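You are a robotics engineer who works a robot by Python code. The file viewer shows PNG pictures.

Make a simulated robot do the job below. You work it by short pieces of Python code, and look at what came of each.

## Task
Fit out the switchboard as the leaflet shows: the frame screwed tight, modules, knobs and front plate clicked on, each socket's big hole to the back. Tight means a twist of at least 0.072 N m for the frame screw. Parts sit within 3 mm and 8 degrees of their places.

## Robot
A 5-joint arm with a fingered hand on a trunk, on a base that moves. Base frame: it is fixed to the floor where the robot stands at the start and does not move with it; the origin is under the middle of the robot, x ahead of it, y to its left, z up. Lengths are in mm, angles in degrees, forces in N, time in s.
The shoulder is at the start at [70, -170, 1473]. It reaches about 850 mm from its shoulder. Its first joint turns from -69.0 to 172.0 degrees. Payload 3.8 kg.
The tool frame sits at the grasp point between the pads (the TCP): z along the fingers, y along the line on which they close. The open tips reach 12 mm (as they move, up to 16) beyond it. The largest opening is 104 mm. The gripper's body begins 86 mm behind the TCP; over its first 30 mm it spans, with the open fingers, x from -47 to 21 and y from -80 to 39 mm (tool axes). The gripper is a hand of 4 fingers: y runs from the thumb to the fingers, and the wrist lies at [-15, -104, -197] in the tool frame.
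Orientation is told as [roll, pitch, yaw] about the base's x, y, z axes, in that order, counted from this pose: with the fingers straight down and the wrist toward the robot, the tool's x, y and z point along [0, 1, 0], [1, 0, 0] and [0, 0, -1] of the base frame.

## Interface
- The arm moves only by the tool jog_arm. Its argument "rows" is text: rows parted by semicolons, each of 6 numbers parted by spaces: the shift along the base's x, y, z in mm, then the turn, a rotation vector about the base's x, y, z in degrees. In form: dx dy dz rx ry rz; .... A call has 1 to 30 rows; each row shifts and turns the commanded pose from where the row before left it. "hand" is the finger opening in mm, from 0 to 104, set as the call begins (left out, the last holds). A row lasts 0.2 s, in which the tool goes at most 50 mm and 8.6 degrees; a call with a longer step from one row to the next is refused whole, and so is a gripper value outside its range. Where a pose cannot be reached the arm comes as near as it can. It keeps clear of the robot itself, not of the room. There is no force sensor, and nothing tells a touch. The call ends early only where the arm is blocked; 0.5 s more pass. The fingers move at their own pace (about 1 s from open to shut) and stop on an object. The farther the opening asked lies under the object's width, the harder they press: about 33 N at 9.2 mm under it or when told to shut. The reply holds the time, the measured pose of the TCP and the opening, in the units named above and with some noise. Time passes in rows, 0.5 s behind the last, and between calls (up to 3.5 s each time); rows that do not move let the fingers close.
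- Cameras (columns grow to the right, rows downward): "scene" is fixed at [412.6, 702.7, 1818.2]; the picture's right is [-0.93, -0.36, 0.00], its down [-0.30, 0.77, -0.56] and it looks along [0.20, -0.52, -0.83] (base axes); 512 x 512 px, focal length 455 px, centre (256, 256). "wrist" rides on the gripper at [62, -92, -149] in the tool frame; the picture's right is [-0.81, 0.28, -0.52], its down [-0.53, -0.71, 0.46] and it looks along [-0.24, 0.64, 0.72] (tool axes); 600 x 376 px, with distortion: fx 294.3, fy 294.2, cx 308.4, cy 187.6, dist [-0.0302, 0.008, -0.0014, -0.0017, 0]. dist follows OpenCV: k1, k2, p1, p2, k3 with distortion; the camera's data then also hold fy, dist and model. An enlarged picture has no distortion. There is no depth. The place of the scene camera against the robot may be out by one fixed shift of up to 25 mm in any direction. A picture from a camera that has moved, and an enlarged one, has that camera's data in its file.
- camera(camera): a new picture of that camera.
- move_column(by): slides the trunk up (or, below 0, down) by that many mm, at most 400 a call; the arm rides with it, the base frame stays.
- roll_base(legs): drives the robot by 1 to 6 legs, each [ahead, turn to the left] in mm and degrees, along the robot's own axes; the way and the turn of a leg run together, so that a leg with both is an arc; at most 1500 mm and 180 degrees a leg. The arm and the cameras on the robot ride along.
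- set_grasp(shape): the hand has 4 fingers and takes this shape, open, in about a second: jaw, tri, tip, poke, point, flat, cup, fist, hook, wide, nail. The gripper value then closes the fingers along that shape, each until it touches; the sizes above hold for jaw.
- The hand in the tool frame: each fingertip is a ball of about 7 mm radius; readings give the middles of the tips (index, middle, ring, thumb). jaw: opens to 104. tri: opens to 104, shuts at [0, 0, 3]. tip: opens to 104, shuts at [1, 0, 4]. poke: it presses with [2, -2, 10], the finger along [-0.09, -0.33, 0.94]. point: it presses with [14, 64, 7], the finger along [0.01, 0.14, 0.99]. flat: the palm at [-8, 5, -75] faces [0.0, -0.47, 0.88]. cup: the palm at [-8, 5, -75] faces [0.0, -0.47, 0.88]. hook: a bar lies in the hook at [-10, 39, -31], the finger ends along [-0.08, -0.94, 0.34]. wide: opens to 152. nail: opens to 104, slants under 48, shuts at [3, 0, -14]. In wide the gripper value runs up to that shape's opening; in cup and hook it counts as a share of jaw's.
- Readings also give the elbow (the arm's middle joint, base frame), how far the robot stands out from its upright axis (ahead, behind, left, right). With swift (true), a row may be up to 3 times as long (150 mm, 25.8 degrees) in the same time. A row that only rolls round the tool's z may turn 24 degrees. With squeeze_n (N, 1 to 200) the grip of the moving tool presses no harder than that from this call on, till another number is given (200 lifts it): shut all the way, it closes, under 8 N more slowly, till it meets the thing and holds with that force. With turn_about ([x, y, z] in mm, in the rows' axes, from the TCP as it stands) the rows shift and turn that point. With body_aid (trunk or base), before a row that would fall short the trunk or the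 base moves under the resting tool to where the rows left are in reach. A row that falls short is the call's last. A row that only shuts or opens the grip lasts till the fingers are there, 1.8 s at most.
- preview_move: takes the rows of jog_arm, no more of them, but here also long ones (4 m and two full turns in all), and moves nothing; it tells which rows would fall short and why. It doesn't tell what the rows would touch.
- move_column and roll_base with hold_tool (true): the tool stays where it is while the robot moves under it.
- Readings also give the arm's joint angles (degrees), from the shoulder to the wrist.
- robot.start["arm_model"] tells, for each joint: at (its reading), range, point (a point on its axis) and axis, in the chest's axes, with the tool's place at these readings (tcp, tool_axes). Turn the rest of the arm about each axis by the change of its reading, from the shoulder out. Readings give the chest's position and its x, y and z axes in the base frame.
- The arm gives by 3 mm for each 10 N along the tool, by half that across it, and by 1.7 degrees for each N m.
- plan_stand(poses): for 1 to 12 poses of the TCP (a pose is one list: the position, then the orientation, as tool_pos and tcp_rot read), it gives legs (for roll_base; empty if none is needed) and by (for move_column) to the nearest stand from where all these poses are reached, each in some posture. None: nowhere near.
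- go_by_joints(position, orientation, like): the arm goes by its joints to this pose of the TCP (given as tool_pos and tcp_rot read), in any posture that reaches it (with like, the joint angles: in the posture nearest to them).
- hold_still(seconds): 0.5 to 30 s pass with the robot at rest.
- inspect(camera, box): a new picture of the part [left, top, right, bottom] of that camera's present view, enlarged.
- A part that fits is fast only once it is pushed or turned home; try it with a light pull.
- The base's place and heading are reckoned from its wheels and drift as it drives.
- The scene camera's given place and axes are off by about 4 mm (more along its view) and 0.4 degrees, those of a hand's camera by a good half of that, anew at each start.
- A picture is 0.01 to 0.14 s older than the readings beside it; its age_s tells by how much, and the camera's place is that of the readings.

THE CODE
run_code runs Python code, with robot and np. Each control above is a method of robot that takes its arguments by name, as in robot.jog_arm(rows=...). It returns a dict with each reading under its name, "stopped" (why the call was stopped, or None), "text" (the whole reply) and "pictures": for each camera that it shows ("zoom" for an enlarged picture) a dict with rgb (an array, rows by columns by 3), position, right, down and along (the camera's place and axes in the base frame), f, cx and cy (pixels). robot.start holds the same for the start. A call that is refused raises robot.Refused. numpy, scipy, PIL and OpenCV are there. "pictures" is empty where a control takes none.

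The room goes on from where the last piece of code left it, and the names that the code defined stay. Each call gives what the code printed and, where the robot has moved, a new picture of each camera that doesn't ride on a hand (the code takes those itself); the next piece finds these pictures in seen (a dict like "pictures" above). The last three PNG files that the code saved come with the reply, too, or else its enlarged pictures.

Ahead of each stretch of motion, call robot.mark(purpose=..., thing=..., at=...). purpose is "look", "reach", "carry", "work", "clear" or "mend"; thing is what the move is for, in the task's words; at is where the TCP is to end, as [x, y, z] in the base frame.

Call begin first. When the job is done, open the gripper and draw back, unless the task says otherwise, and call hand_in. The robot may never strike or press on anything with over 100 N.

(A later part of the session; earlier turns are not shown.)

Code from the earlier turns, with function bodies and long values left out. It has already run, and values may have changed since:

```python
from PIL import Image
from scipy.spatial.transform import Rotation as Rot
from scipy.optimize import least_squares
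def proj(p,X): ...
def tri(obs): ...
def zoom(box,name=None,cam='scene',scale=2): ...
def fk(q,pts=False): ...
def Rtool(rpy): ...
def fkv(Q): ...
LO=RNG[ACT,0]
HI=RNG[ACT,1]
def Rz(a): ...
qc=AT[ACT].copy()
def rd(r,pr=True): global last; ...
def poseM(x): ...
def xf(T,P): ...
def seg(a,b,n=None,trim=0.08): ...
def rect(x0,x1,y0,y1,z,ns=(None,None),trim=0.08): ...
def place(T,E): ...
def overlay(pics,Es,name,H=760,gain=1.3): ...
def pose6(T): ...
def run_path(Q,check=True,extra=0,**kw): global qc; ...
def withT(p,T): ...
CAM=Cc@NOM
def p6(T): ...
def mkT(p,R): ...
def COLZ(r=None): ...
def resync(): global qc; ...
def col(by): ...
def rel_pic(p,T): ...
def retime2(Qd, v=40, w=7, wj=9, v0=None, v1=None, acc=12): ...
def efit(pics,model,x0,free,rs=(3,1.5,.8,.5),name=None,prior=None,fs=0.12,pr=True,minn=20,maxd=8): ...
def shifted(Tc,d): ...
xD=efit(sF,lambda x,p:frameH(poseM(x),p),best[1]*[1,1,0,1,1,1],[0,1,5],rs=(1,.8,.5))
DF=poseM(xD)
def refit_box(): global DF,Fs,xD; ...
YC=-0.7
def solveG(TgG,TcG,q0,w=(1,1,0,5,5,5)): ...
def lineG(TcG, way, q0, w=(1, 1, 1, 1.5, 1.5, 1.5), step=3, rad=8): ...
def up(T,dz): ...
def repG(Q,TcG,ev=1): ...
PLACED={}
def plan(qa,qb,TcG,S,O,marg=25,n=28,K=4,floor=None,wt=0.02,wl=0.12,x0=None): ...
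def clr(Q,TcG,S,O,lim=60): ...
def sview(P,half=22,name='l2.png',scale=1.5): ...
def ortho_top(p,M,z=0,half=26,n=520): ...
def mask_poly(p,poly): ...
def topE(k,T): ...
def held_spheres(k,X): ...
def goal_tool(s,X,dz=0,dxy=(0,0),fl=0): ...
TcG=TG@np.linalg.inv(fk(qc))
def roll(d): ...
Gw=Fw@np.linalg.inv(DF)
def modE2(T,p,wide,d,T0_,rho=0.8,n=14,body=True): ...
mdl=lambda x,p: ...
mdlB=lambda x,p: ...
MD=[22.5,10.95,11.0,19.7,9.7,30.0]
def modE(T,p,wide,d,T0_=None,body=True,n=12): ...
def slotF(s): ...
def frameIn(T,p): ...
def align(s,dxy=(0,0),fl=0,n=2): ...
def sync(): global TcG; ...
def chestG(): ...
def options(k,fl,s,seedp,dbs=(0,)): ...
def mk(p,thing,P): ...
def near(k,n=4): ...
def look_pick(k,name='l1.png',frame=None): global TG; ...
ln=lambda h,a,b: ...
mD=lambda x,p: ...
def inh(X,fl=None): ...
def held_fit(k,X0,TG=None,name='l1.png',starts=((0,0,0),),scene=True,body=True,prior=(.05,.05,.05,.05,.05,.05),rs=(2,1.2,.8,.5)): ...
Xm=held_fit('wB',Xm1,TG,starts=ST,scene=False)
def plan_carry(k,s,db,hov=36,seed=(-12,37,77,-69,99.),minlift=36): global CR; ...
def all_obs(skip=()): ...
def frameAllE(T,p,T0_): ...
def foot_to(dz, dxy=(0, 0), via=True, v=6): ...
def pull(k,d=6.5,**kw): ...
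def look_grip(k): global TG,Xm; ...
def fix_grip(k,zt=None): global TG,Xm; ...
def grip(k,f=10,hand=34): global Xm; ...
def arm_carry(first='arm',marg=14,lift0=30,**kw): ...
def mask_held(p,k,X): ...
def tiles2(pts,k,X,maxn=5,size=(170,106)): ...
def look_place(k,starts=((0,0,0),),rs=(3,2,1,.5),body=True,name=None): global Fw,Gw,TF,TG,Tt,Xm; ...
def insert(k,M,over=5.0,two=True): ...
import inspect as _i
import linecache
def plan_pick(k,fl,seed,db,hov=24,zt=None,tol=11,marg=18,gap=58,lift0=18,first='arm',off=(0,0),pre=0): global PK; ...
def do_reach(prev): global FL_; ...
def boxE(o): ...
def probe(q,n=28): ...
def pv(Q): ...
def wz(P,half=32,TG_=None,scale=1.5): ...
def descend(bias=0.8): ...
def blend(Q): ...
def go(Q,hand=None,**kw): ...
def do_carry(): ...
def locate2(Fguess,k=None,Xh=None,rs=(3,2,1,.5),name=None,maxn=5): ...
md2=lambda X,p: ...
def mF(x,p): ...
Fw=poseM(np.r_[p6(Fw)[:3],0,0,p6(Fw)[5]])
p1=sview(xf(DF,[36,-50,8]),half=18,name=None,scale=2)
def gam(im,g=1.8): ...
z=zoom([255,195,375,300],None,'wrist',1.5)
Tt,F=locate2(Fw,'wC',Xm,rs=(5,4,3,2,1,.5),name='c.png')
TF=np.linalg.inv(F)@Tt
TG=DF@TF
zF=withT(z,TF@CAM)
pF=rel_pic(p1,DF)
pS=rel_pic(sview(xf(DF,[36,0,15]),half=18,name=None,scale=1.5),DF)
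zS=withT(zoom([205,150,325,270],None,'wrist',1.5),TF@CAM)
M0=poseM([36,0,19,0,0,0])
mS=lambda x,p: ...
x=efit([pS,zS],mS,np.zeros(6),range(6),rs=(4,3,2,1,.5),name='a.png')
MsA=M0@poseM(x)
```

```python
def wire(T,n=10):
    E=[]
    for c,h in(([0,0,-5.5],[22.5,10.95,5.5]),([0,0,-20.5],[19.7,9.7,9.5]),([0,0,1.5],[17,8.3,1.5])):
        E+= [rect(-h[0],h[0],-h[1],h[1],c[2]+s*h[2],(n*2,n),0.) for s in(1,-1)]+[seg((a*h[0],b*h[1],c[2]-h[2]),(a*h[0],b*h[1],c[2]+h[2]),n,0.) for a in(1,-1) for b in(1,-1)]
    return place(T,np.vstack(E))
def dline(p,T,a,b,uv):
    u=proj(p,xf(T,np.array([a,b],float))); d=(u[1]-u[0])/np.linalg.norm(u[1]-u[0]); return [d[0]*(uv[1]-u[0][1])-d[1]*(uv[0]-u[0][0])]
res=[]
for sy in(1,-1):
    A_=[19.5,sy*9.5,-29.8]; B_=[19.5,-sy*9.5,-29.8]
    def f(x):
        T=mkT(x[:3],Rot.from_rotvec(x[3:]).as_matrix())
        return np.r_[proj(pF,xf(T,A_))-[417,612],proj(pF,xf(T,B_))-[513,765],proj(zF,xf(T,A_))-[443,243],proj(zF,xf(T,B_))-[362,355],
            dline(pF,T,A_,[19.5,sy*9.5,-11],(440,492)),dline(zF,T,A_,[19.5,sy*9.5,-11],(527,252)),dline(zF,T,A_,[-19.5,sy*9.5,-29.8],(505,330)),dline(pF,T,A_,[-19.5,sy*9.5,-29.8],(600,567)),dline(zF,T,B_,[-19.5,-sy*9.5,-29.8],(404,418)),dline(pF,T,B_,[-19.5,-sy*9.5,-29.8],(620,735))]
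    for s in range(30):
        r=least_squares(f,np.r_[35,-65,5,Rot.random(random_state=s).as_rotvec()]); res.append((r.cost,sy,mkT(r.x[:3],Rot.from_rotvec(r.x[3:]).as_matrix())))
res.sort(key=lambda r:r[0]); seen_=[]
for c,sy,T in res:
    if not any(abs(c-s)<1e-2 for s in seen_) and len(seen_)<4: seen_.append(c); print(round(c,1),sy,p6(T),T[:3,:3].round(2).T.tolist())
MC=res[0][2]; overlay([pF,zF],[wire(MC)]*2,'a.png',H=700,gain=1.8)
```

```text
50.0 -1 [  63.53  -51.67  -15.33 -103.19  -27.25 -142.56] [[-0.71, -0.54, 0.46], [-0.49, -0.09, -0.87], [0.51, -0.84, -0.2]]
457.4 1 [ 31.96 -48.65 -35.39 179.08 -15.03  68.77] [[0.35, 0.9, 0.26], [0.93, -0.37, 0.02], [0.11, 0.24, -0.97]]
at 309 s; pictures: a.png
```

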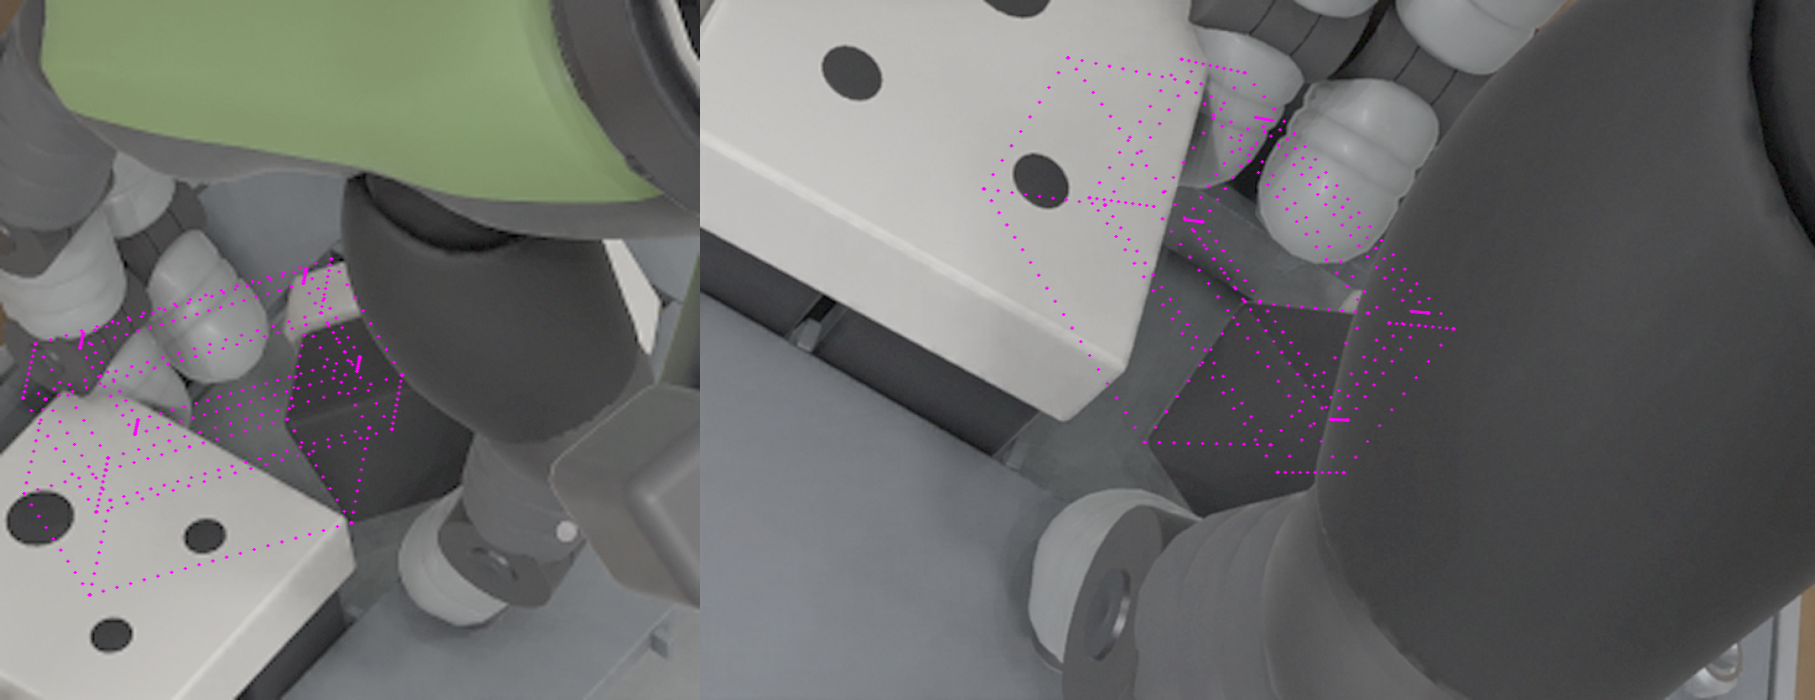

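```python
MC=MC@mkT(np.array([39.,0,0]),Rz(180)); print(p6(MC),MC[:3,:3].T.round(2)); overlay([pF,zF],[wire(MC)]*2,'a.png',H=700,gain=1.8)
def corners(T):
    return {n:xf(T,np.array([[a*h[0],b*h[1],z] for a in(1,-1) for b in(1,-1) for z in zs],float)).round(1) for n,h,zs in(('cap',(22.5,10.95),(0,-11)),('body',(19.7,9.7),(-11,-30)))}
print(corners(MC)); print('tips',xf(TF,np.array(last['fingertips'])).round(1))
```

```text
[ 36.   -72.75   2.52 103.19  27.25  37.44] [[ 0.71  0.54 -0.46]
 [ 0.49  0.09  0.87]
 [ 0.51 -0.84 -0.2 ]]
{'cap': array([[ 57.3, -59.6,   1.7],
       [ 51.7, -50.4,   3.9],
       [ 46.5, -61.6, -17.3],
       [ 40.9, -52.4, -15. ],
       [ 25.5, -83.9,  22.3],
       [ 19.9, -74.7,  24.5],
       [ 14.7, -85.9,   3.4],
       [  9.1, -76.7,   5.6]]), 'body': array([[ 49.1, -52. ,   4.1],
       [ 39.4, -36.1,   8. ],
       [ 39.5, -53.8, -12.7],
       [ 29.9, -37.9,  -8.8],
       [ 21.3, -73.3,  22.2],
       [ 11.6, -57.4,  26. ],
       [ 11.7, -75.1,   5.4],
       [  2. , -59.2,   9.2]])}
tips [[ 57.8 -24.    6.2]
 [ 57.7 -41.3   8.1]
 [ 27.  -56.2  76.5]
 [  8.4 -32.    7.2]]
at 309 s; pictures: a.png
```

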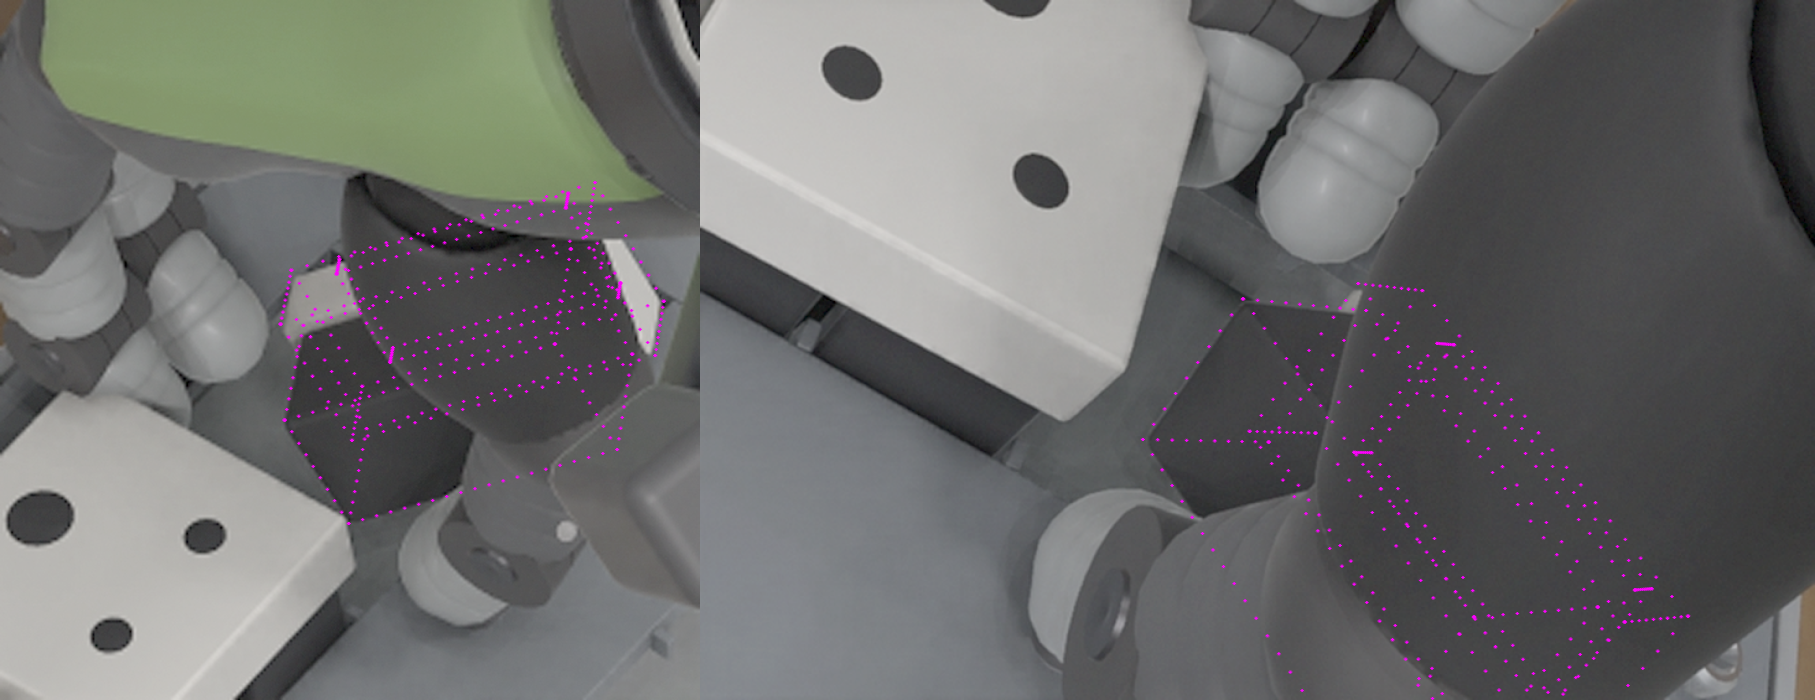

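```python
mk('mend','white switch that slipped out of the fingers',TG[:3,3]+[0,0,40]); sync()
Qd=lineG(TcG,[up(TcG@fk(qc),14)],qc,step=1); run_path(retime2(Qd,v=6,w=2,v0=3,v1=5),hand=58)
col(26)
w=robot.camera(camera='wrist')['pictures']['wrist']; Image.fromarray(w['rgb']).resize((1500,940),Image.LANCZOS).save('b.png')
p=sview(xf(DF,[36,-30,10]),half=32,name='a.png',scale=2)
```

```text
t 310.5 tcp [657.8, 73.3, 873.6] [-1.8, -2.5, -16.7] gap 57.3 q [ -0.7  39.4  85.4 -87.5  90.8] base [42.5, -161.4, 75.2] chest [47.3, -159.4, 1372.9]  
   cmd [657.41  77.49 877.84  -1.63  -2.44 -17.05] dq [-0.56  0.03 -0.36  0.93 -0.09]
t 311.5 tcp [657.2, 74.1, 900.6] [-2.0, -2.6, -16.8] gap 57.6 q [ -0.9  39.6  86.  -88.1  90.9] base [42.5, -161.5, 75.1] chest [46.8, -160.4, 1395.7]
at 312 s; pictures: scene, b.png, a.png
```

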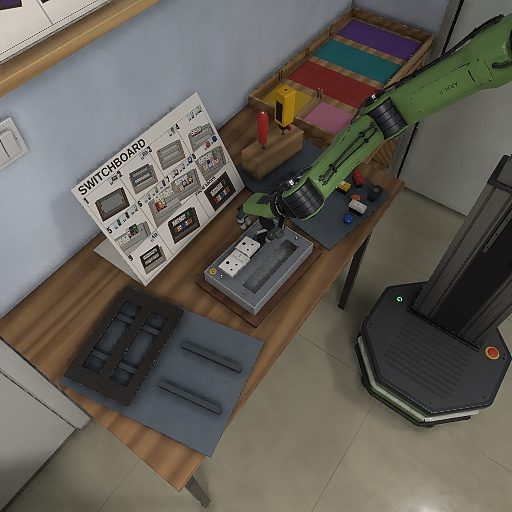

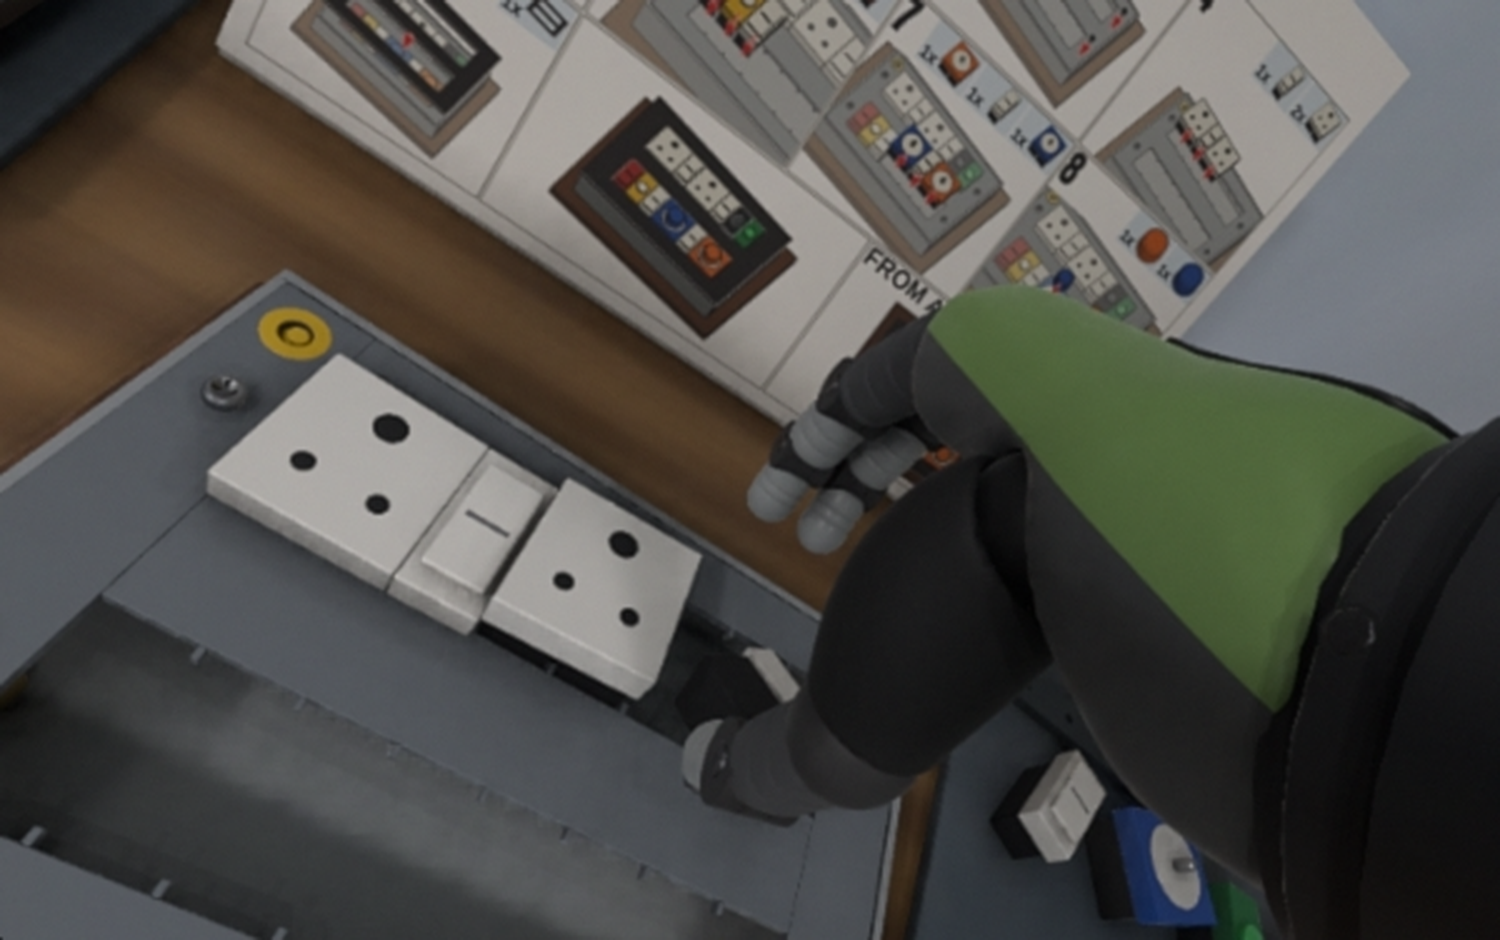

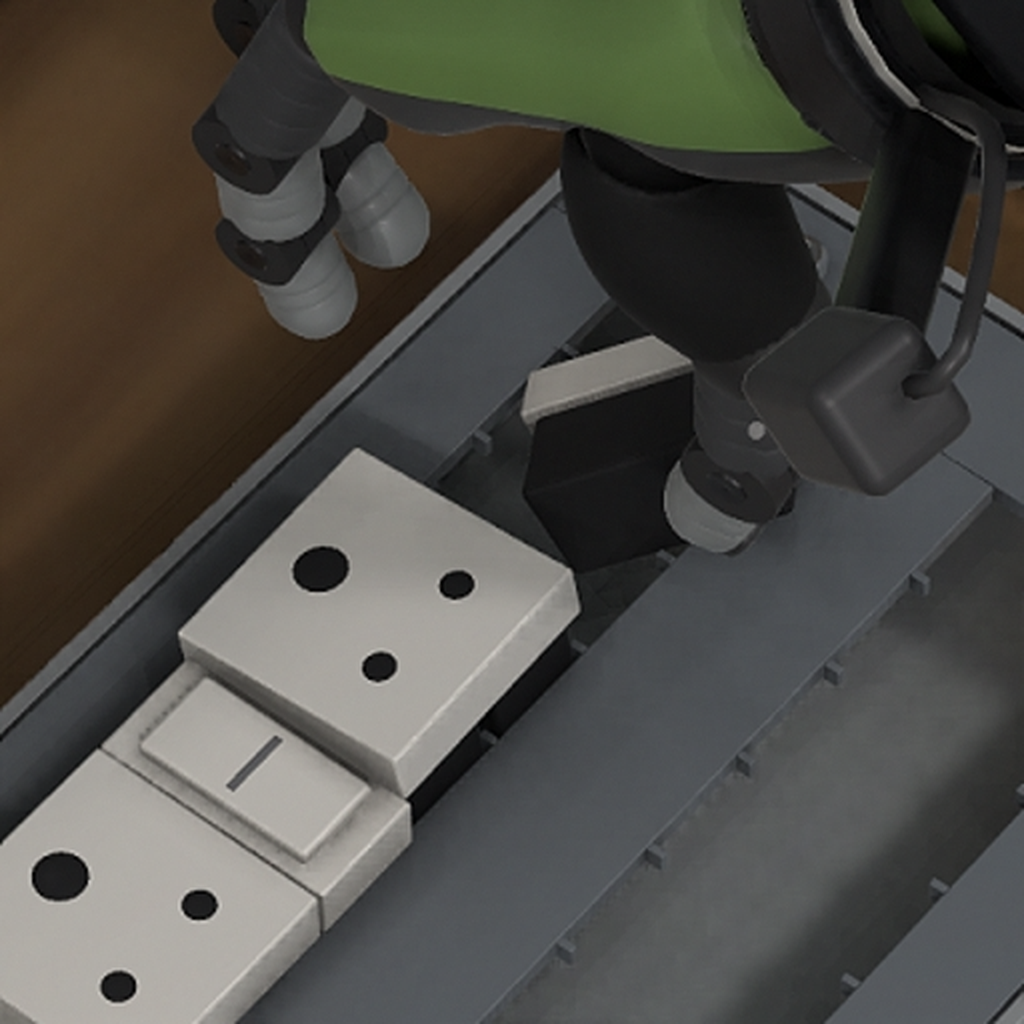

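```python
Tt,F=locate2(Fw,'wC',mkT(np.array([0,0,-400.]),np.eye(3)),rs=(5,4,3,2,1,.5),name='c.png'); TF=np.linalg.inv(F)@Tt; TG=DF@TF; print('TF',pose6(TF))
def setF(F):
    global Fw,Gw
    x=p6(F); x[3:5]=p6(Fw)[3:5]*.7+x[3:5]*.3; Fw=poseM(x); Fw[:3,3]+=Tt[:3,3]-(Fw@TF)[:3,3]; Gw=Fw@np.linalg.inv(DF)
setF(F)
pS=rel_pic(sview(xf(DF,[36,0,15]),half=18,name=None,scale=1.5),DF); zS=withT(zoom([180,180,300,290],None,'wrist',1.5),TF@CAM)
M0=MsA.copy(); x=efit([pS,zS],mS,np.zeros(6),range(6),rs=(3,2,1,.5),name='a.png'); MsA=M0@poseM(x); print('sA',p6(MsA))
pC=rel_pic(sview(xf(DF,[32,-60,5]),half=16,name=None,scale=1.5),DF); zC=withT(zoom([255,240,345,310],None,'wrist',1.5),TF@CAM)
overlay([pC,zC],[wire(MC)]*2,'b.png',H=700,gain=1.8)
```

```text
frame fit [-0.53 -0.78 -0.03 -0.   -0.29 -0.36] inl 175 sd [0.03 0.05 0.08 0.04 0.06 0.02]
TF [ 37.3  -34.32  44.33  -1.76  -2.41   0.54]
fit [-0.25  0.2   0.5  -0.31 -0.73 -0.18] n 199 inl 199 rms 0.087 sd [0.05 0.04 0.07 0.16 0.14 0.08]
sA [38.67  1.43 19.19 -3.26  6.79  0.02]
at 312 s; pictures: c.png, a.png, b.png
```

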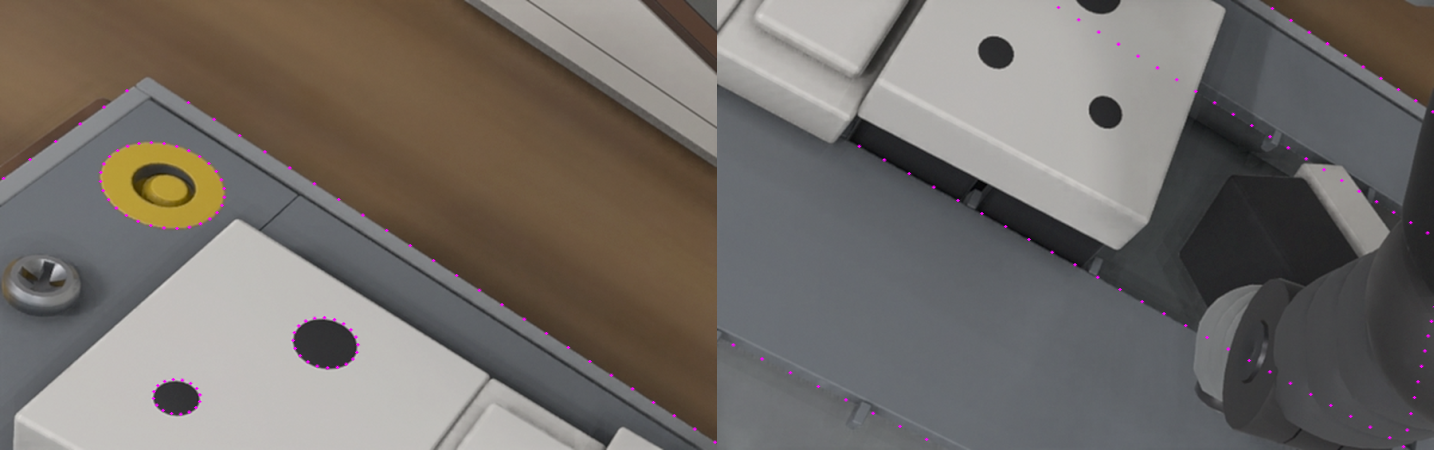

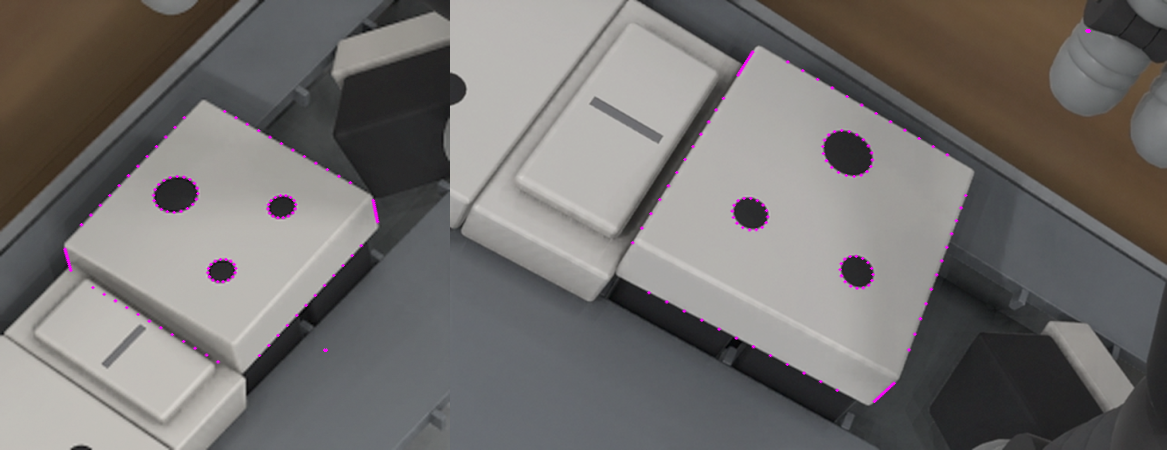

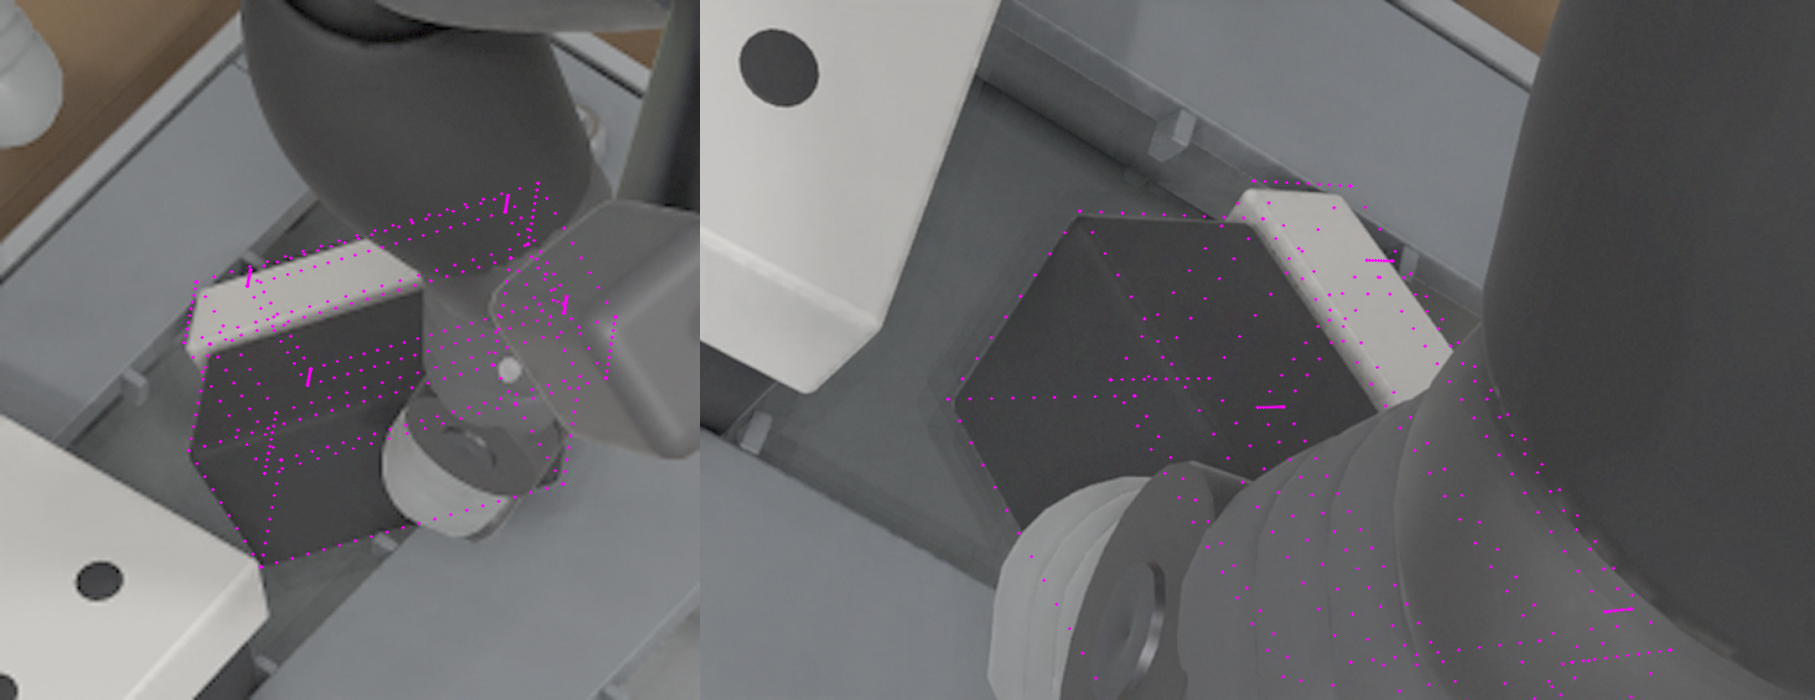

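```python
import time
sync(); Tc0=TcG.copy(); h0=COLZ(); print(h0, pose6(TG))
rng=np.random.default_rng(0); Qs=LO+(HI-LO)*rng.random((400000,5)); Rs,Ps,_=fkv(Qs); ok=Rs[:,2,2]<-.3; Qs,Rs,Ps=Qs[ok],Rs[ok],Ps[ok]
from scipy.spatial import cKDTree
KD2=cKDTree(np.c_[Ps[:,:2],150*Rs[:,:,1],150*Rs[:,:,2]]); print(len(Qs))
def sols(TgG,db=0,Tc=None,k=12,hmax=1490):
    Tc=shifted(Tc0 if Tc is None else Tc,db); X=np.linalg.inv(Tc)@TgG; _,idx=KD2.query(np.r_[X[:2,3],150*X[:3,1],150*X[:3,2]],k=k); out=[];tried=[]
    for i in idx:
        if any(np.abs(Qs[i]-t).max()<20 for t in tried): continue
        tried.append(Qs[i]); q,e=solveG(TgG,Tc,Qs[i])
        if np.abs(e[[0,1,3,4,5]]).max()<.05 and not any(np.abs(q-o[0]).max()<1 for o in out) and h0+e[2]<hmax: out.append((q,h0+e[2],min((q-LO).min(),(HI-q).min())))
    return out
def Rx(a): return Rot.from_euler('x',a,degrees=True).as_matrix()
def Ry(a): return Rot.from_euler('y',a,degrees=True).as_matrix()
t=time.time()
for yw in(-90,-60,-30,0,30,60,90,120):
    for tl in(-45,0,45):
        T=mkT(np.array([-40,-240,-30.]),Rz(yw)@Rx(tl)@Rtool([0,0,0])); s=''
        for db in(-200,-100,0,100):
            for q,h,m in sols(T,db): s+=' | db%d h%d m%d %s'%(db,h,m,q.round(0).astype(int))
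        print(yw,tl,s)
print(time.time()-t)
```

```text
1397.0 [ 28.54 -41.3   44.33  -1.76  -2.41  -2.55]
120061
-90 -45 
-90 0 
-90 45 
-60 -45 
-60 0  | db-200 h1352 m3 [  18   28   63 -112  134]
-60 45 
-30 -45  | db0 h1432 m9 [   7   29   46 -105   86]
-30 0  | db-100 h1387 m16 [-11  32  90 -98 120] | db0 h1440 m29 [-25  32  90 -86 128] | db100 h1452 m26 [-40  33  93 -76 136]
-30 45 
0 -45  | db100 h1343 m1 [ -32   38  103 -113   82]
0 0  | db-200 h1294 m17 [ -4  37 101 -98  92] | db-100 h1357 m29 [-23  40 104 -86 104] | db0 h1363 m22 [-44  47 112 -78 120]
0 45 
30 -45  | db100 h1229 m2 [ -58   61  135 -113   86]
30 0  | db-200 h1374 m51 [-12  36  92 -64  72] | db-100 h1362 m31 [-34  47 106 -61  90]
30 45  | db-200 h1453 m49 [-13  32  52  12  97]
60 -45  | db-100 h1142 m4 [ -27   64  139 -110   46]
60 0  | db-200 h1257 m3 [-63 107 110 -39 132] | db-100 h1339 m18 [-48  63 107 -36  86]
60 45  | db-200 h1261 m26 [-40  69  84  18 120] | db-100 h1336 m23 [-43  57  73  30 107] | db0 h1378 m20 [-46  48  61  44  98] | db100 h1390 m18 [-48  43  48  59  92]
90 -45  | db-200 h1156 m13 [-28  69 130 -77  32]
90 0  | db-200 h1260 m12 [-53  94 102 -11  94] | db-100 h1336 m12 [-53  72  98  -8  71] | db0 h1406 m12 [-53  54  87   3  54] | db100 h1454 m12 [-53  43  72  18  42]
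90 45  | db-200 h1163 m21 [-44  89  74  51 120] | db-100 h1239 m14 [-52  79  72  53 106] | db0 h1279 m7 [-58  70  68  60  96] | db100 h1292 m1 [-64  63  61  68  87]
120 -45  | db-200 h1444 m49 [-17  30  69   0 -23]
120 0  | db-200 h1245 m11 [-54  99  91  17  74] | db-100 h1312 m6 [-59  84  91  16  58] | db0 h1357 m2 [-63  71  88  21  45]
120 45  | db-200 h762 m6 [-19 120  47 109 142] | db-200 h1025 m22 [-44 108  61  85 116] | db-100 h1159 m7 [-58  97  66  77  98]
18.320000171661377
at 312 s; pictures: none, as the robot has not moved
```

```python
print(YC)
def pinch(Mm,c,yax,zax,d=3.7):
    y=np.array(yax,float); z=np.array(zax,float); z/=np.linalg.norm(z); R=np.c_[np.cross(y,z),y,z]; return Mm@mkT(np.array(c,float)-d*z,R)
MCG=DF@MC
for sg in(1,-1):
  for al in(-15,0,15,28,40):
    T=pinch(MCG,[-13,4,-13.5],[0,0,sg],[np.sin(np.radians(al)),-np.cos(np.radians(al)),0]); s=''
    for db in(-200,-150,-100,-50,0,100):
        for q,h,m in sols(T,db): s+=' | db%d h%d m%d %s'%(db,h,m,q.round(0).astype(int))
    print(sg,al,pose6(T).round(0),s)
```

```text
-0.7
1 -15 [ 14. -74.  17. -43.  12. -62.] 
1 0 [ 13. -74.  18. -28.  12. -62.] 
1 15 [ 12. -74.  18. -13.  12. -62.] 
1 28 [ 12. -75.  18.   0.  12. -62.]  | db-150 h1342 m18 [ 46  30  31 -96 126] | db-100 h1436 m10 [ 44  29  12 -76 127]
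1 40 [ 11. -75.  18.  12.  12. -62.]  | db-150 h1282 m4 [  34   32   63 -110  135] | db-100 h1429 m27 [ 26  28  46 -87 140]
-1 -15 [ 14. -74.  17.  43. -12. 118.]  | db0 h1054 m19 [-38 100  50  96 109] | db100 h1177 m12 [-53  89  52  92  91]
-1 0 [ 13. -74.  18.  28. -12. 118.]  | db-50 h1105 m25 [-41 101  58  76  99] | db-50 h791 m9 [-18 120  36 105 127] | db0 h1178 m19 [-47  95  60  73  90] | db100 h1257 m10 [-56  85  60  73  77]
-1 15 [ 12. -74.  18.  13. -12. 118.]  | db-150 h890 m25 [-27 121  50  77 114] | db-150 h993 m32 [-32 115  59  66 106] | db-100 h755 m18 [-21 128  34  97 122] | db-100 h1138 m25 [-41 103  67  55  91] | db-50 h696 m6 [-18 131  24 109 125] | db-50 h1209 m20 [-45  96  69  52  83] | db0 h1258 m16 [-49  89  70  51  75] | db100 h1322 m10 [-56  79  68  54  63]
-1 28 [ 12. -75.  18.  -0. -12. 118.]  | db-200 h990 m27 [-33 120  64  50 102] | db-200 h854 m18 [-28 128  50  67 111] | db-150 h729 m12 [-23 134  33  87 118] | db-150 h1132 m27 [-39 107  74  38  88] | db-100 h1207 m23 [-42  97  78  34  78] | db-100 h672 m10 [-22 136  21 100 120] | db-50 h639 m3 [-21 137  10 112 121] | db-50 h1263 m20 [-45  90  78  33  69] | db0 h1306 m17 [-48  83  78  34  62] | db100 h1368 m13 [-53  71  73  39  49]
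-1 40 [ 11. -75.  18. -12. -12. 118.]  | db-200 h1094 m29 [-36 112  79  24  87] | db-200 h708 m7 [-27 139  31  78 115] | db-150 h1178 m27 [-39 101  84  18  75] | db-150 h651 m5 [-26 141  18  92 116] | db-100 h618 m4 [-26 141   6 104 117] | db-100 h1243 m24 [-41  91  86  16  65] | db-50 h1296 m22 [-43  82  85  17  56] | db0 h1340 m21 [-45  74  83  20  47] | db100 h1406 m17 [-48  61  75  29  34]
at 312 s; pictures: none, as the robot has not moved
```

```python
def ikb(TgG,Tc,Q0,it=25):
    # batched IK: x, y and attitude exact, height free
    X=np.linalg.inv(Tc)@TgG; Q=Q0.copy()
    def err(Q):
        R,P,_=fkv(Q); return np.c_[(X[:,:2,3]-P[:,:2])/5,np.degrees(Rot.from_matrix(X[:,:3,:3]@R.transpose(0,2,1)).as_rotvec())],P
    for _ in range(it):
        e,P=err(Q); J=np.stack([(e-err(Q+np.eye(5)[k]*.01)[0])/.01 for k in range(5)],2); d=np.linalg.solve(J.transpose(0,2,1)@J+1e-3*np.eye(5),(J.transpose(0,2,1)@e[...,None]))[...,0]
        d*=np.minimum(1,15/(np.abs(d).max(1,keepdims=True)+1e-9)); Q=np.clip(Q+d,LO,HI)
    e,P=err(Q); return Q,np.abs(e).max(1),X[:,2,3]-P[:,2]
def scan(Ts,db,k=5,hmin=1050,hmax=1486):
    Tc=shifted(Tc0,db); Ts=np.array(Ts); X=np.linalg.inv(Tc)@Ts; _,idx=KD2.query(np.c_[X[:,:2,3],150*X[:,:3,1],150*X[:,:3,2]],k=k)
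    Q,e,dz=ikb(np.repeat(Ts,k,0),Tc,Qs[idx.ravel()]); h=h0+dz; m=np.minimum(Q-LO,HI-Q).min(1); m=np.where((e<.02)&(h<hmax)&(h>hmin),m,-1).reshape(-1,k); b=m.argmax(1); I=np.arange(len(Ts))
    return Q.reshape(-1,k,5)[I,b],h.reshape(-1,k)[I,b],m[I,b]
yws=np.arange(-60,131,10); tls=(-50,-40,-28,-15,0,15,28,40,50)
for db in(-150,-100,-50,0):
    Q_,h_,m_=scan([mkT(np.array([-30,-235,-30.]),Rz(y)@Rx(t)@Rtool([0,0,0])) for t in tls for y in yws],db); h_=h_.reshape(len(tls),-1); m_=m_.reshape(len(tls),-1)
    print('db',db,' '.join('%7d'%y for y in yws))
    for i,t in enumerate(tls): print('%6d '%t,' '.join('%4d/%-2d'%(h,m) if m>=0 else '   -   ' for h,m in zip(h_[i],m_[i])))
sview(np.array([-30,-250,-40.]),half=55,name='a.png',scale=1.5);
```

```text
db -150     -60     -50     -40     -30     -20     -10       0      10      20      30      40      50      60      70      80      90     100     110     120     130
   -50     -       -       -       -       -       -       -       -       -       -       -       -       -    1099/7  1125/6     -       -       -       -    1434/41
   -40  1296/4     -       -       -       -       -       -       -       -       -       -       -    1160/11 1182/15 1188/14    -       -       -    1412/37 1354/28
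   -28  1367/1  1380/12 1344/0     -       -       -       -       -       -    1205/2  1226/12 1246/23 1262/27 1275/28 1280/28    -    1337/30 1321/24 1316/21 1310/18
   -15  1433/10 1426/19 1388/9  1344/3  1312/1  1295/2  1290/6  1293/12 1302/20 1314/28 1329/38 1348/42 1376/43 1437/46 1269/12 1285/15 1295/16 1298/15 1296/13 1291/12
     0  1433/19 1394/12 1363/9  1344/10 1336/13 1336/19 1342/26 1353/35 1367/44 1389/45 1426/46 1274/0  1278/9  1288/12 1293/13 1294/12 1291/11 1285/10 1277/9  1267/7 
    15     -       -    1286/3  1292/10 1301/19 1313/28 1326/37 1340/38 1360/37 1411/40 1289/16 1302/17 1304/16 1300/15 1292/14 1282/12 1269/11 1255/9  1240/8  1225/6 
    28     -       -       -    1226/8  1243/20 1254/24 1255/24    -       -       -    1359/29 1329/23 1310/20 1293/17 1274/15 1253/14 1232/12 1210/11 1188/9  1168/7 
    40     -       -       -    1160/6  1179/6  1188/2     -       -       -       -    1386/34 1336/27 1302/23 1274/20 1245/18 1216/16 1185/15 1154/14 1124/12 1097/10
    50     -       -       -       -    1135/7     -       -       -       -    1471/33 1387/38 1330/30 1289/26 1252/23 1215/21 1178/20 1140/19 1099/18 1057/17    -   
db -100     -60     -50     -40     -30     -20     -10       0      10      20      30      40      50      60      70      80      90     100     110     120     130
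   -50     -       -       -       -       -       -       -       -       -       -       -       -       -    1132/3     -       -       -       -       -    1477/42
   -40     -    1372/10 1363/2     -       -       -       -       -       -       -       -    1176/5  1188/11 1192/10    -       -       -       -    1479/40 1406/28
   -28     -    1434/9  1427/16 1383/5     -       -       -       -    1252/3  1255/10 1259/18 1263/23 1262/21    -       -       -       -    1402/28 1369/21 1351/17
   -15     -    1482/23 1455/22 1415/15 1381/12 1356/12 1341/14 1334/19 1332/25 1333/33 1335/35 1337/32 1337/28    -    1360/24 1350/20 1345/17 1339/14 1332/12 1324/10
     0     -    1453/22 1419/19 1394/18 1378/21 1369/25 1366/31 1366/39 1369/36 1375/34 1390/33 1454/39 1330/16 1337/16 1337/14 1332/12 1326/10 1317/9  1308/7  1298/5 
    15  1369/7  1346/8  1333/11 1327/17 1326/24 1326/32 1325/30 1319/24    -       -    1453/36 1371/22 1354/18 1341/15 1328/13 1315/10 1301/8  1286/6  1273/4  1260/2 
    28     -       -    1247/5  1252/14 1255/18 1249/10    -       -       -       -    1441/34 1383/25 1352/20 1328/16 1307/13 1286/11 1265/9  1245/7  1227/5  1212/2 
    40     -       -       -       -    1190/3     -       -       -       -       -    1434/36 1377/27 1338/22 1306/18 1277/15 1249/13 1222/11 1196/9  1173/6  1154/4 
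    50     -       -       -    1133/2     -       -       -       -       -       -    1422/39 1364/30 1320/24 1282/21 1247/18 1213/16 1180/14 1148/12 1119/10 1096/7 
db -50     -60     -50     -40     -30     -20     -10       0      10      20      30      40      50      60      70      80      90     100     110     120     130
   -50     -    1362/4  1368/2     -       -       -       -       -       -       -       -       -    1144/2  1166/0     -       -       -       -       -       -   
   -40     -       -    1426/16 1393/4     -       -       -       -       -       -    1202/2  1202/10 1201/8     -       -       -       -       -       -    1445/28
   -28     -       -    1478/24 1447/17 1399/9  1357/5  1326/4  1305/6  1291/10 1283/15 1275/21 1265/18    -       -       -       -       -    1467/31 1415/21 1386/16
   -15     -       -       -    1464/24 1426/20 1396/19 1374/21 1358/25 1347/30 1337/29 1324/23    -       -       -       -    1433/26 1397/19 1379/14 1364/11 1351/8 
     0     -       -    1458/26 1427/25 1405/27 1388/30 1376/34 1366/29 1354/24 1326/14    -       -    1458/31 1402/20 1383/16 1369/12 1357/9  1345/7  1333/4  1322/2 
    15  1412/16 1382/15 1361/18 1347/22 1336/28 1324/23 1305/14    -       -       -       -    1446/28 1403/20 1378/15 1359/12 1342/9  1327/6  1312/4  1298/1     -   
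    28     -    1277/4  1270/9  1263/8  1252/0     -       -       -       -       -       -    1426/26 1386/19 1357/15 1333/12 1311/9  1290/6  1272/3  1256/1     -   
    40     -       -       -    1192/6     -       -       -       -       -       -    1466/38 1408/27 1365/21 1331/16 1301/13 1274/10 1248/7  1226/5  1206/2     -   
    50     -       -       -       -       -       -       -       -       -       -    1444/39 1389/29 1343/23 1305/18 1270/15 1238/12 1209/9  1182/7  1159/3  1144/0 
db 0     -60     -50     -40     -30     -20     -10       0      10      20      30      40      50      60      70      80      90     100     110     120     130
   -50     -       -    1418/15 1396/2     -       -       -       -       -       -       -       -    1166/0     -       -       -       -       -       -       -   
   -40     -       -    1465/11 1450/16 1400/5     -       -       -       -    1236/1  1224/7  1214/8     -       -       -       -       -       -       -    1472/28
   -28     -       -       -       -    1445/18 1400/13 1364/11 1335/12 1314/15 1295/20 1277/16    -       -       -       -       -       -       -    1451/22 1414/15
   -15     -       -       -       -    1457/27 1422/25 1393/26 1370/29 1349/24 1325/16    -       -       -       -       -       -    1443/20 1413/14 1392/10 1374/6 
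     0     -       -    1485/33 1449/31 1420/32 1396/30 1374/24 1349/16    -       -       -       -       -    1465/24 1426/17 1402/12 1383/8  1368/5  1354/2  1341/0 
    15  1441/14 1405/18 1377/21 1354/23 1332/18 1305/7     -       -       -       -       -       -    1444/21 1410/15 1385/11 1365/7  1347/4  1331/1     -       -   
    28     -    1295/1  1278/0     -       -       -       -       -       -       -       -    1458/27 1413/19 1380/14 1353/10 1330/6  1309/3  1291/0     -       -   
    40     -    1206/0  1198/5     -       -       -       -       -       -       -    1484/36 1429/27 1385/20 1349/15 1318/11 1291/7  1267/4  1246/1     -       -   
    50     -       -       -       -       -       -       -       -       -       -    1455/30 1404/29 1359/21 1320/16 1286/12 1255/9  1228/5  1204/2     -       -
at 312 s; pictures: a.png
```

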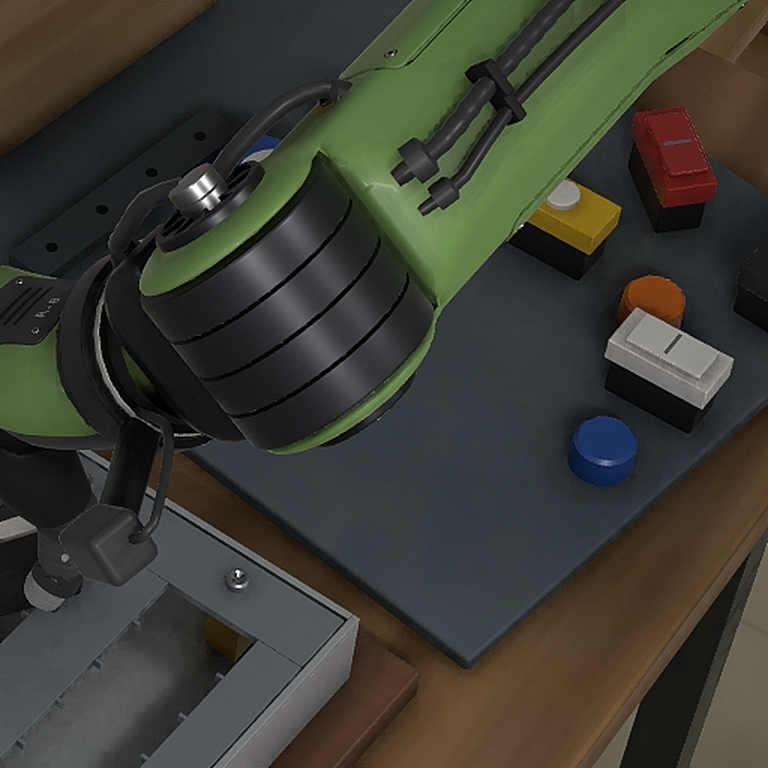

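```python
def pick2B(Mm,al=28,c=(-14,5,-13.5)): return pinch(Mm,c,[0,0,-1],[np.sin(np.radians(al)),-np.cos(np.radians(al)),0])
Tp=pick2B(MCG); mk('mend','white switch wedged in the window',Tp[:3,3])
r=rd(robot.set_grasp(shape='tip')); print(r['fingertips'])
def hand_spheres(gap,held=None,shape=None):
    shape=last['shape'] if shape is None else shape; g=gap/2+7; S=[]
    def cap(a,b,r,n=4):
        for t in np.linspace(0,1,n): S.append(np.r_[np.array(a)*(1-t)+np.array(b)*t,r])
    for x in((9,-9) if shape=='tri' else (2,)): cap([x,g,3.4],[x,g*.6+28,-35],8); cap([x,g*.6+28,-55],[x,25,-75],10,2)
    cap([-26,0,-66],[-32,30,-60],11,2)
    if shape!='tri': cap([-10,0,-60],[-14,34,-55],11,2)
    cap([0,-g,3.4],[0,-g*.8-18,-45],9); cap([0,-g*.8-18,-60],[0,-45,-95],17,3)
    for x in(0,-26): cap([x,18,-90],[x,-55,-140],22,3)
    cap([-15,-70,-155],[-15,-104,-197],45,2); cap([62,-92,-149],[60,-100,-165],25,2)
    if held is not None: S+=list(held)
    return np.array(S)
resync(); Tc=chestG(); q,e=solveG(Tp,Tc,np.array([-48,83,78,34,62.])); print(q,e,COLZ()+e[2])
O=all_obs(skip=('sA','wC')); O['sA']=([*xf(DF,[38,1,11])],[24,24,12],xD[5]); O['wC']=([*xf(DF,[28,-61,8])],[26,19,18],xD[5]+37); S=hand_spheres(70)
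Qb=plan(qc,q,Tc,S,O,marg=20,floor=lambda t:44); repG(Qb,Tc,10); clr(Qb,Tc,S,O,40)
```

```text
t 312.4 tcp [657.0, 74.4, 901.1] [-1.9, -2.6, -16.8] gap 98.4 q [ -0.8  39.6  86.  -88.1  90.9] base [42.5, -161.4, 75.2] chest [46.5, -160.4, 1395.7]  
[[-0.2, 57.7, 3.0], [-8.8, -3.1, -44.9], [-24.3, -7.2, -55.2], [-0.5, -59.1, 2.8]]
[-47.94  82.61  77.34  33.99  61.95] [  0.    -0.   -90.39   0.     0.     0.  ] 1306.6131871559726
[ -1.  40.  86. -88.  91.] [ 28. -42.  45.] [-1.9 -2.6 -2.6]
[ -9.  43.  94. -79.  89.] [ 21. -37.  57.] [ 1.8 -5.4 10. ]
[-19.  50.  99. -66.  87.] [ 23. -44.  65.] [ 1.7 -9.2 25.8]
[-29.  58. 100. -49.  85.] [ 25. -53.  66.] [ -0.5 -10.7  44. ]
[-36.  65.  98. -32.  82.] [ 21. -56.  67.] [ -1.3 -10.2  60.7]
[-41.  72.  94. -16.  79.] [ 20. -57.  72.] [-1.9 -9.  76. ]
[-46.  78.  89.   1.  75.] [ 19. -62.  81.] [-2.4 -7.1 91.9]
[-48.  82.  83.  17.  69.] [ 16. -69.  92.] [ -1.4  -7.3 106.5]
[-48.  83.  77.  34.  62.] [ 12. -75. 110.] [ -0.1 -11.7 118.2]
[-48.  83.  77.  34.  62.] [ 12. -75. 110.] [ -0.1 -11.7 118.2]
{'box': 26, 'sA': 19, 'wC': 16}
at 312 s; pictures: scene
```

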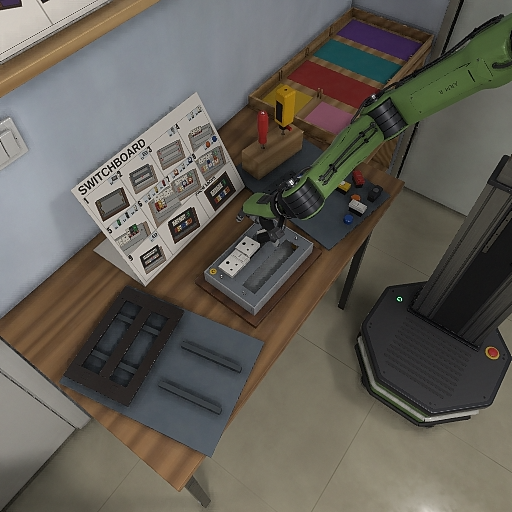

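```python
src=_i.getsource(hand_spheres).replace("cap([-10,0,-60],[-14,34,-55],11,2)","cap([-9,-3,-45],[-14,34,-50],10,3); cap([-24,-7,-55],[-30,30,-55],10,2)"); linecache.cache['hs2']=(len(src),None,src.splitlines(True),'hs2'); exec(compile(src,'hs2','exec'))
go(Qb,hand=42,v=40,w=8,v0=10,v1=8); col(-58)
w=robot.camera(camera='wrist')['pictures']['wrist']; Image.fromarray(w['rgb']).resize((1500,940),Image.LANCZOS).save('b.png'); print(last['fingertips'])
p=sview(xf(DF,[30,-60,20]),half=32,name='a.png',scale=2)
```

```text
t 316.9 tcp [633.1, 45.6, 965.3] [-0.1, -11.7, 104.0] gap 40.6 q [-47.9  82.5  77.6  33.7  62. ] base [42.5, -161.4, 75.2] chest [46.5, -160.2, 1397.8]  
   cmd [632.79  44.53 966.19  -0.2  -11.69 104.15] dq [ 0.04 -0.11  0.26 -0.29  0.05]
t 318.2 tcp [633.9, 46.6, 907.0] [0.1, -11.8, 104.2] gap 40.6 q [-47.9  82.7  77.4  34.1  62.2] base [42.5, -161.4, 75.2] chest [45.8, -159.3, 1338.0]  
[[-0.4, 28.1, 3.8], [-8.9, -3.5, -47.7], [-24.3, -7.2, -55.2], [-0.3, -29.4, 3.9]]
at 318 s; pictures: scene, b.png, a.png
```

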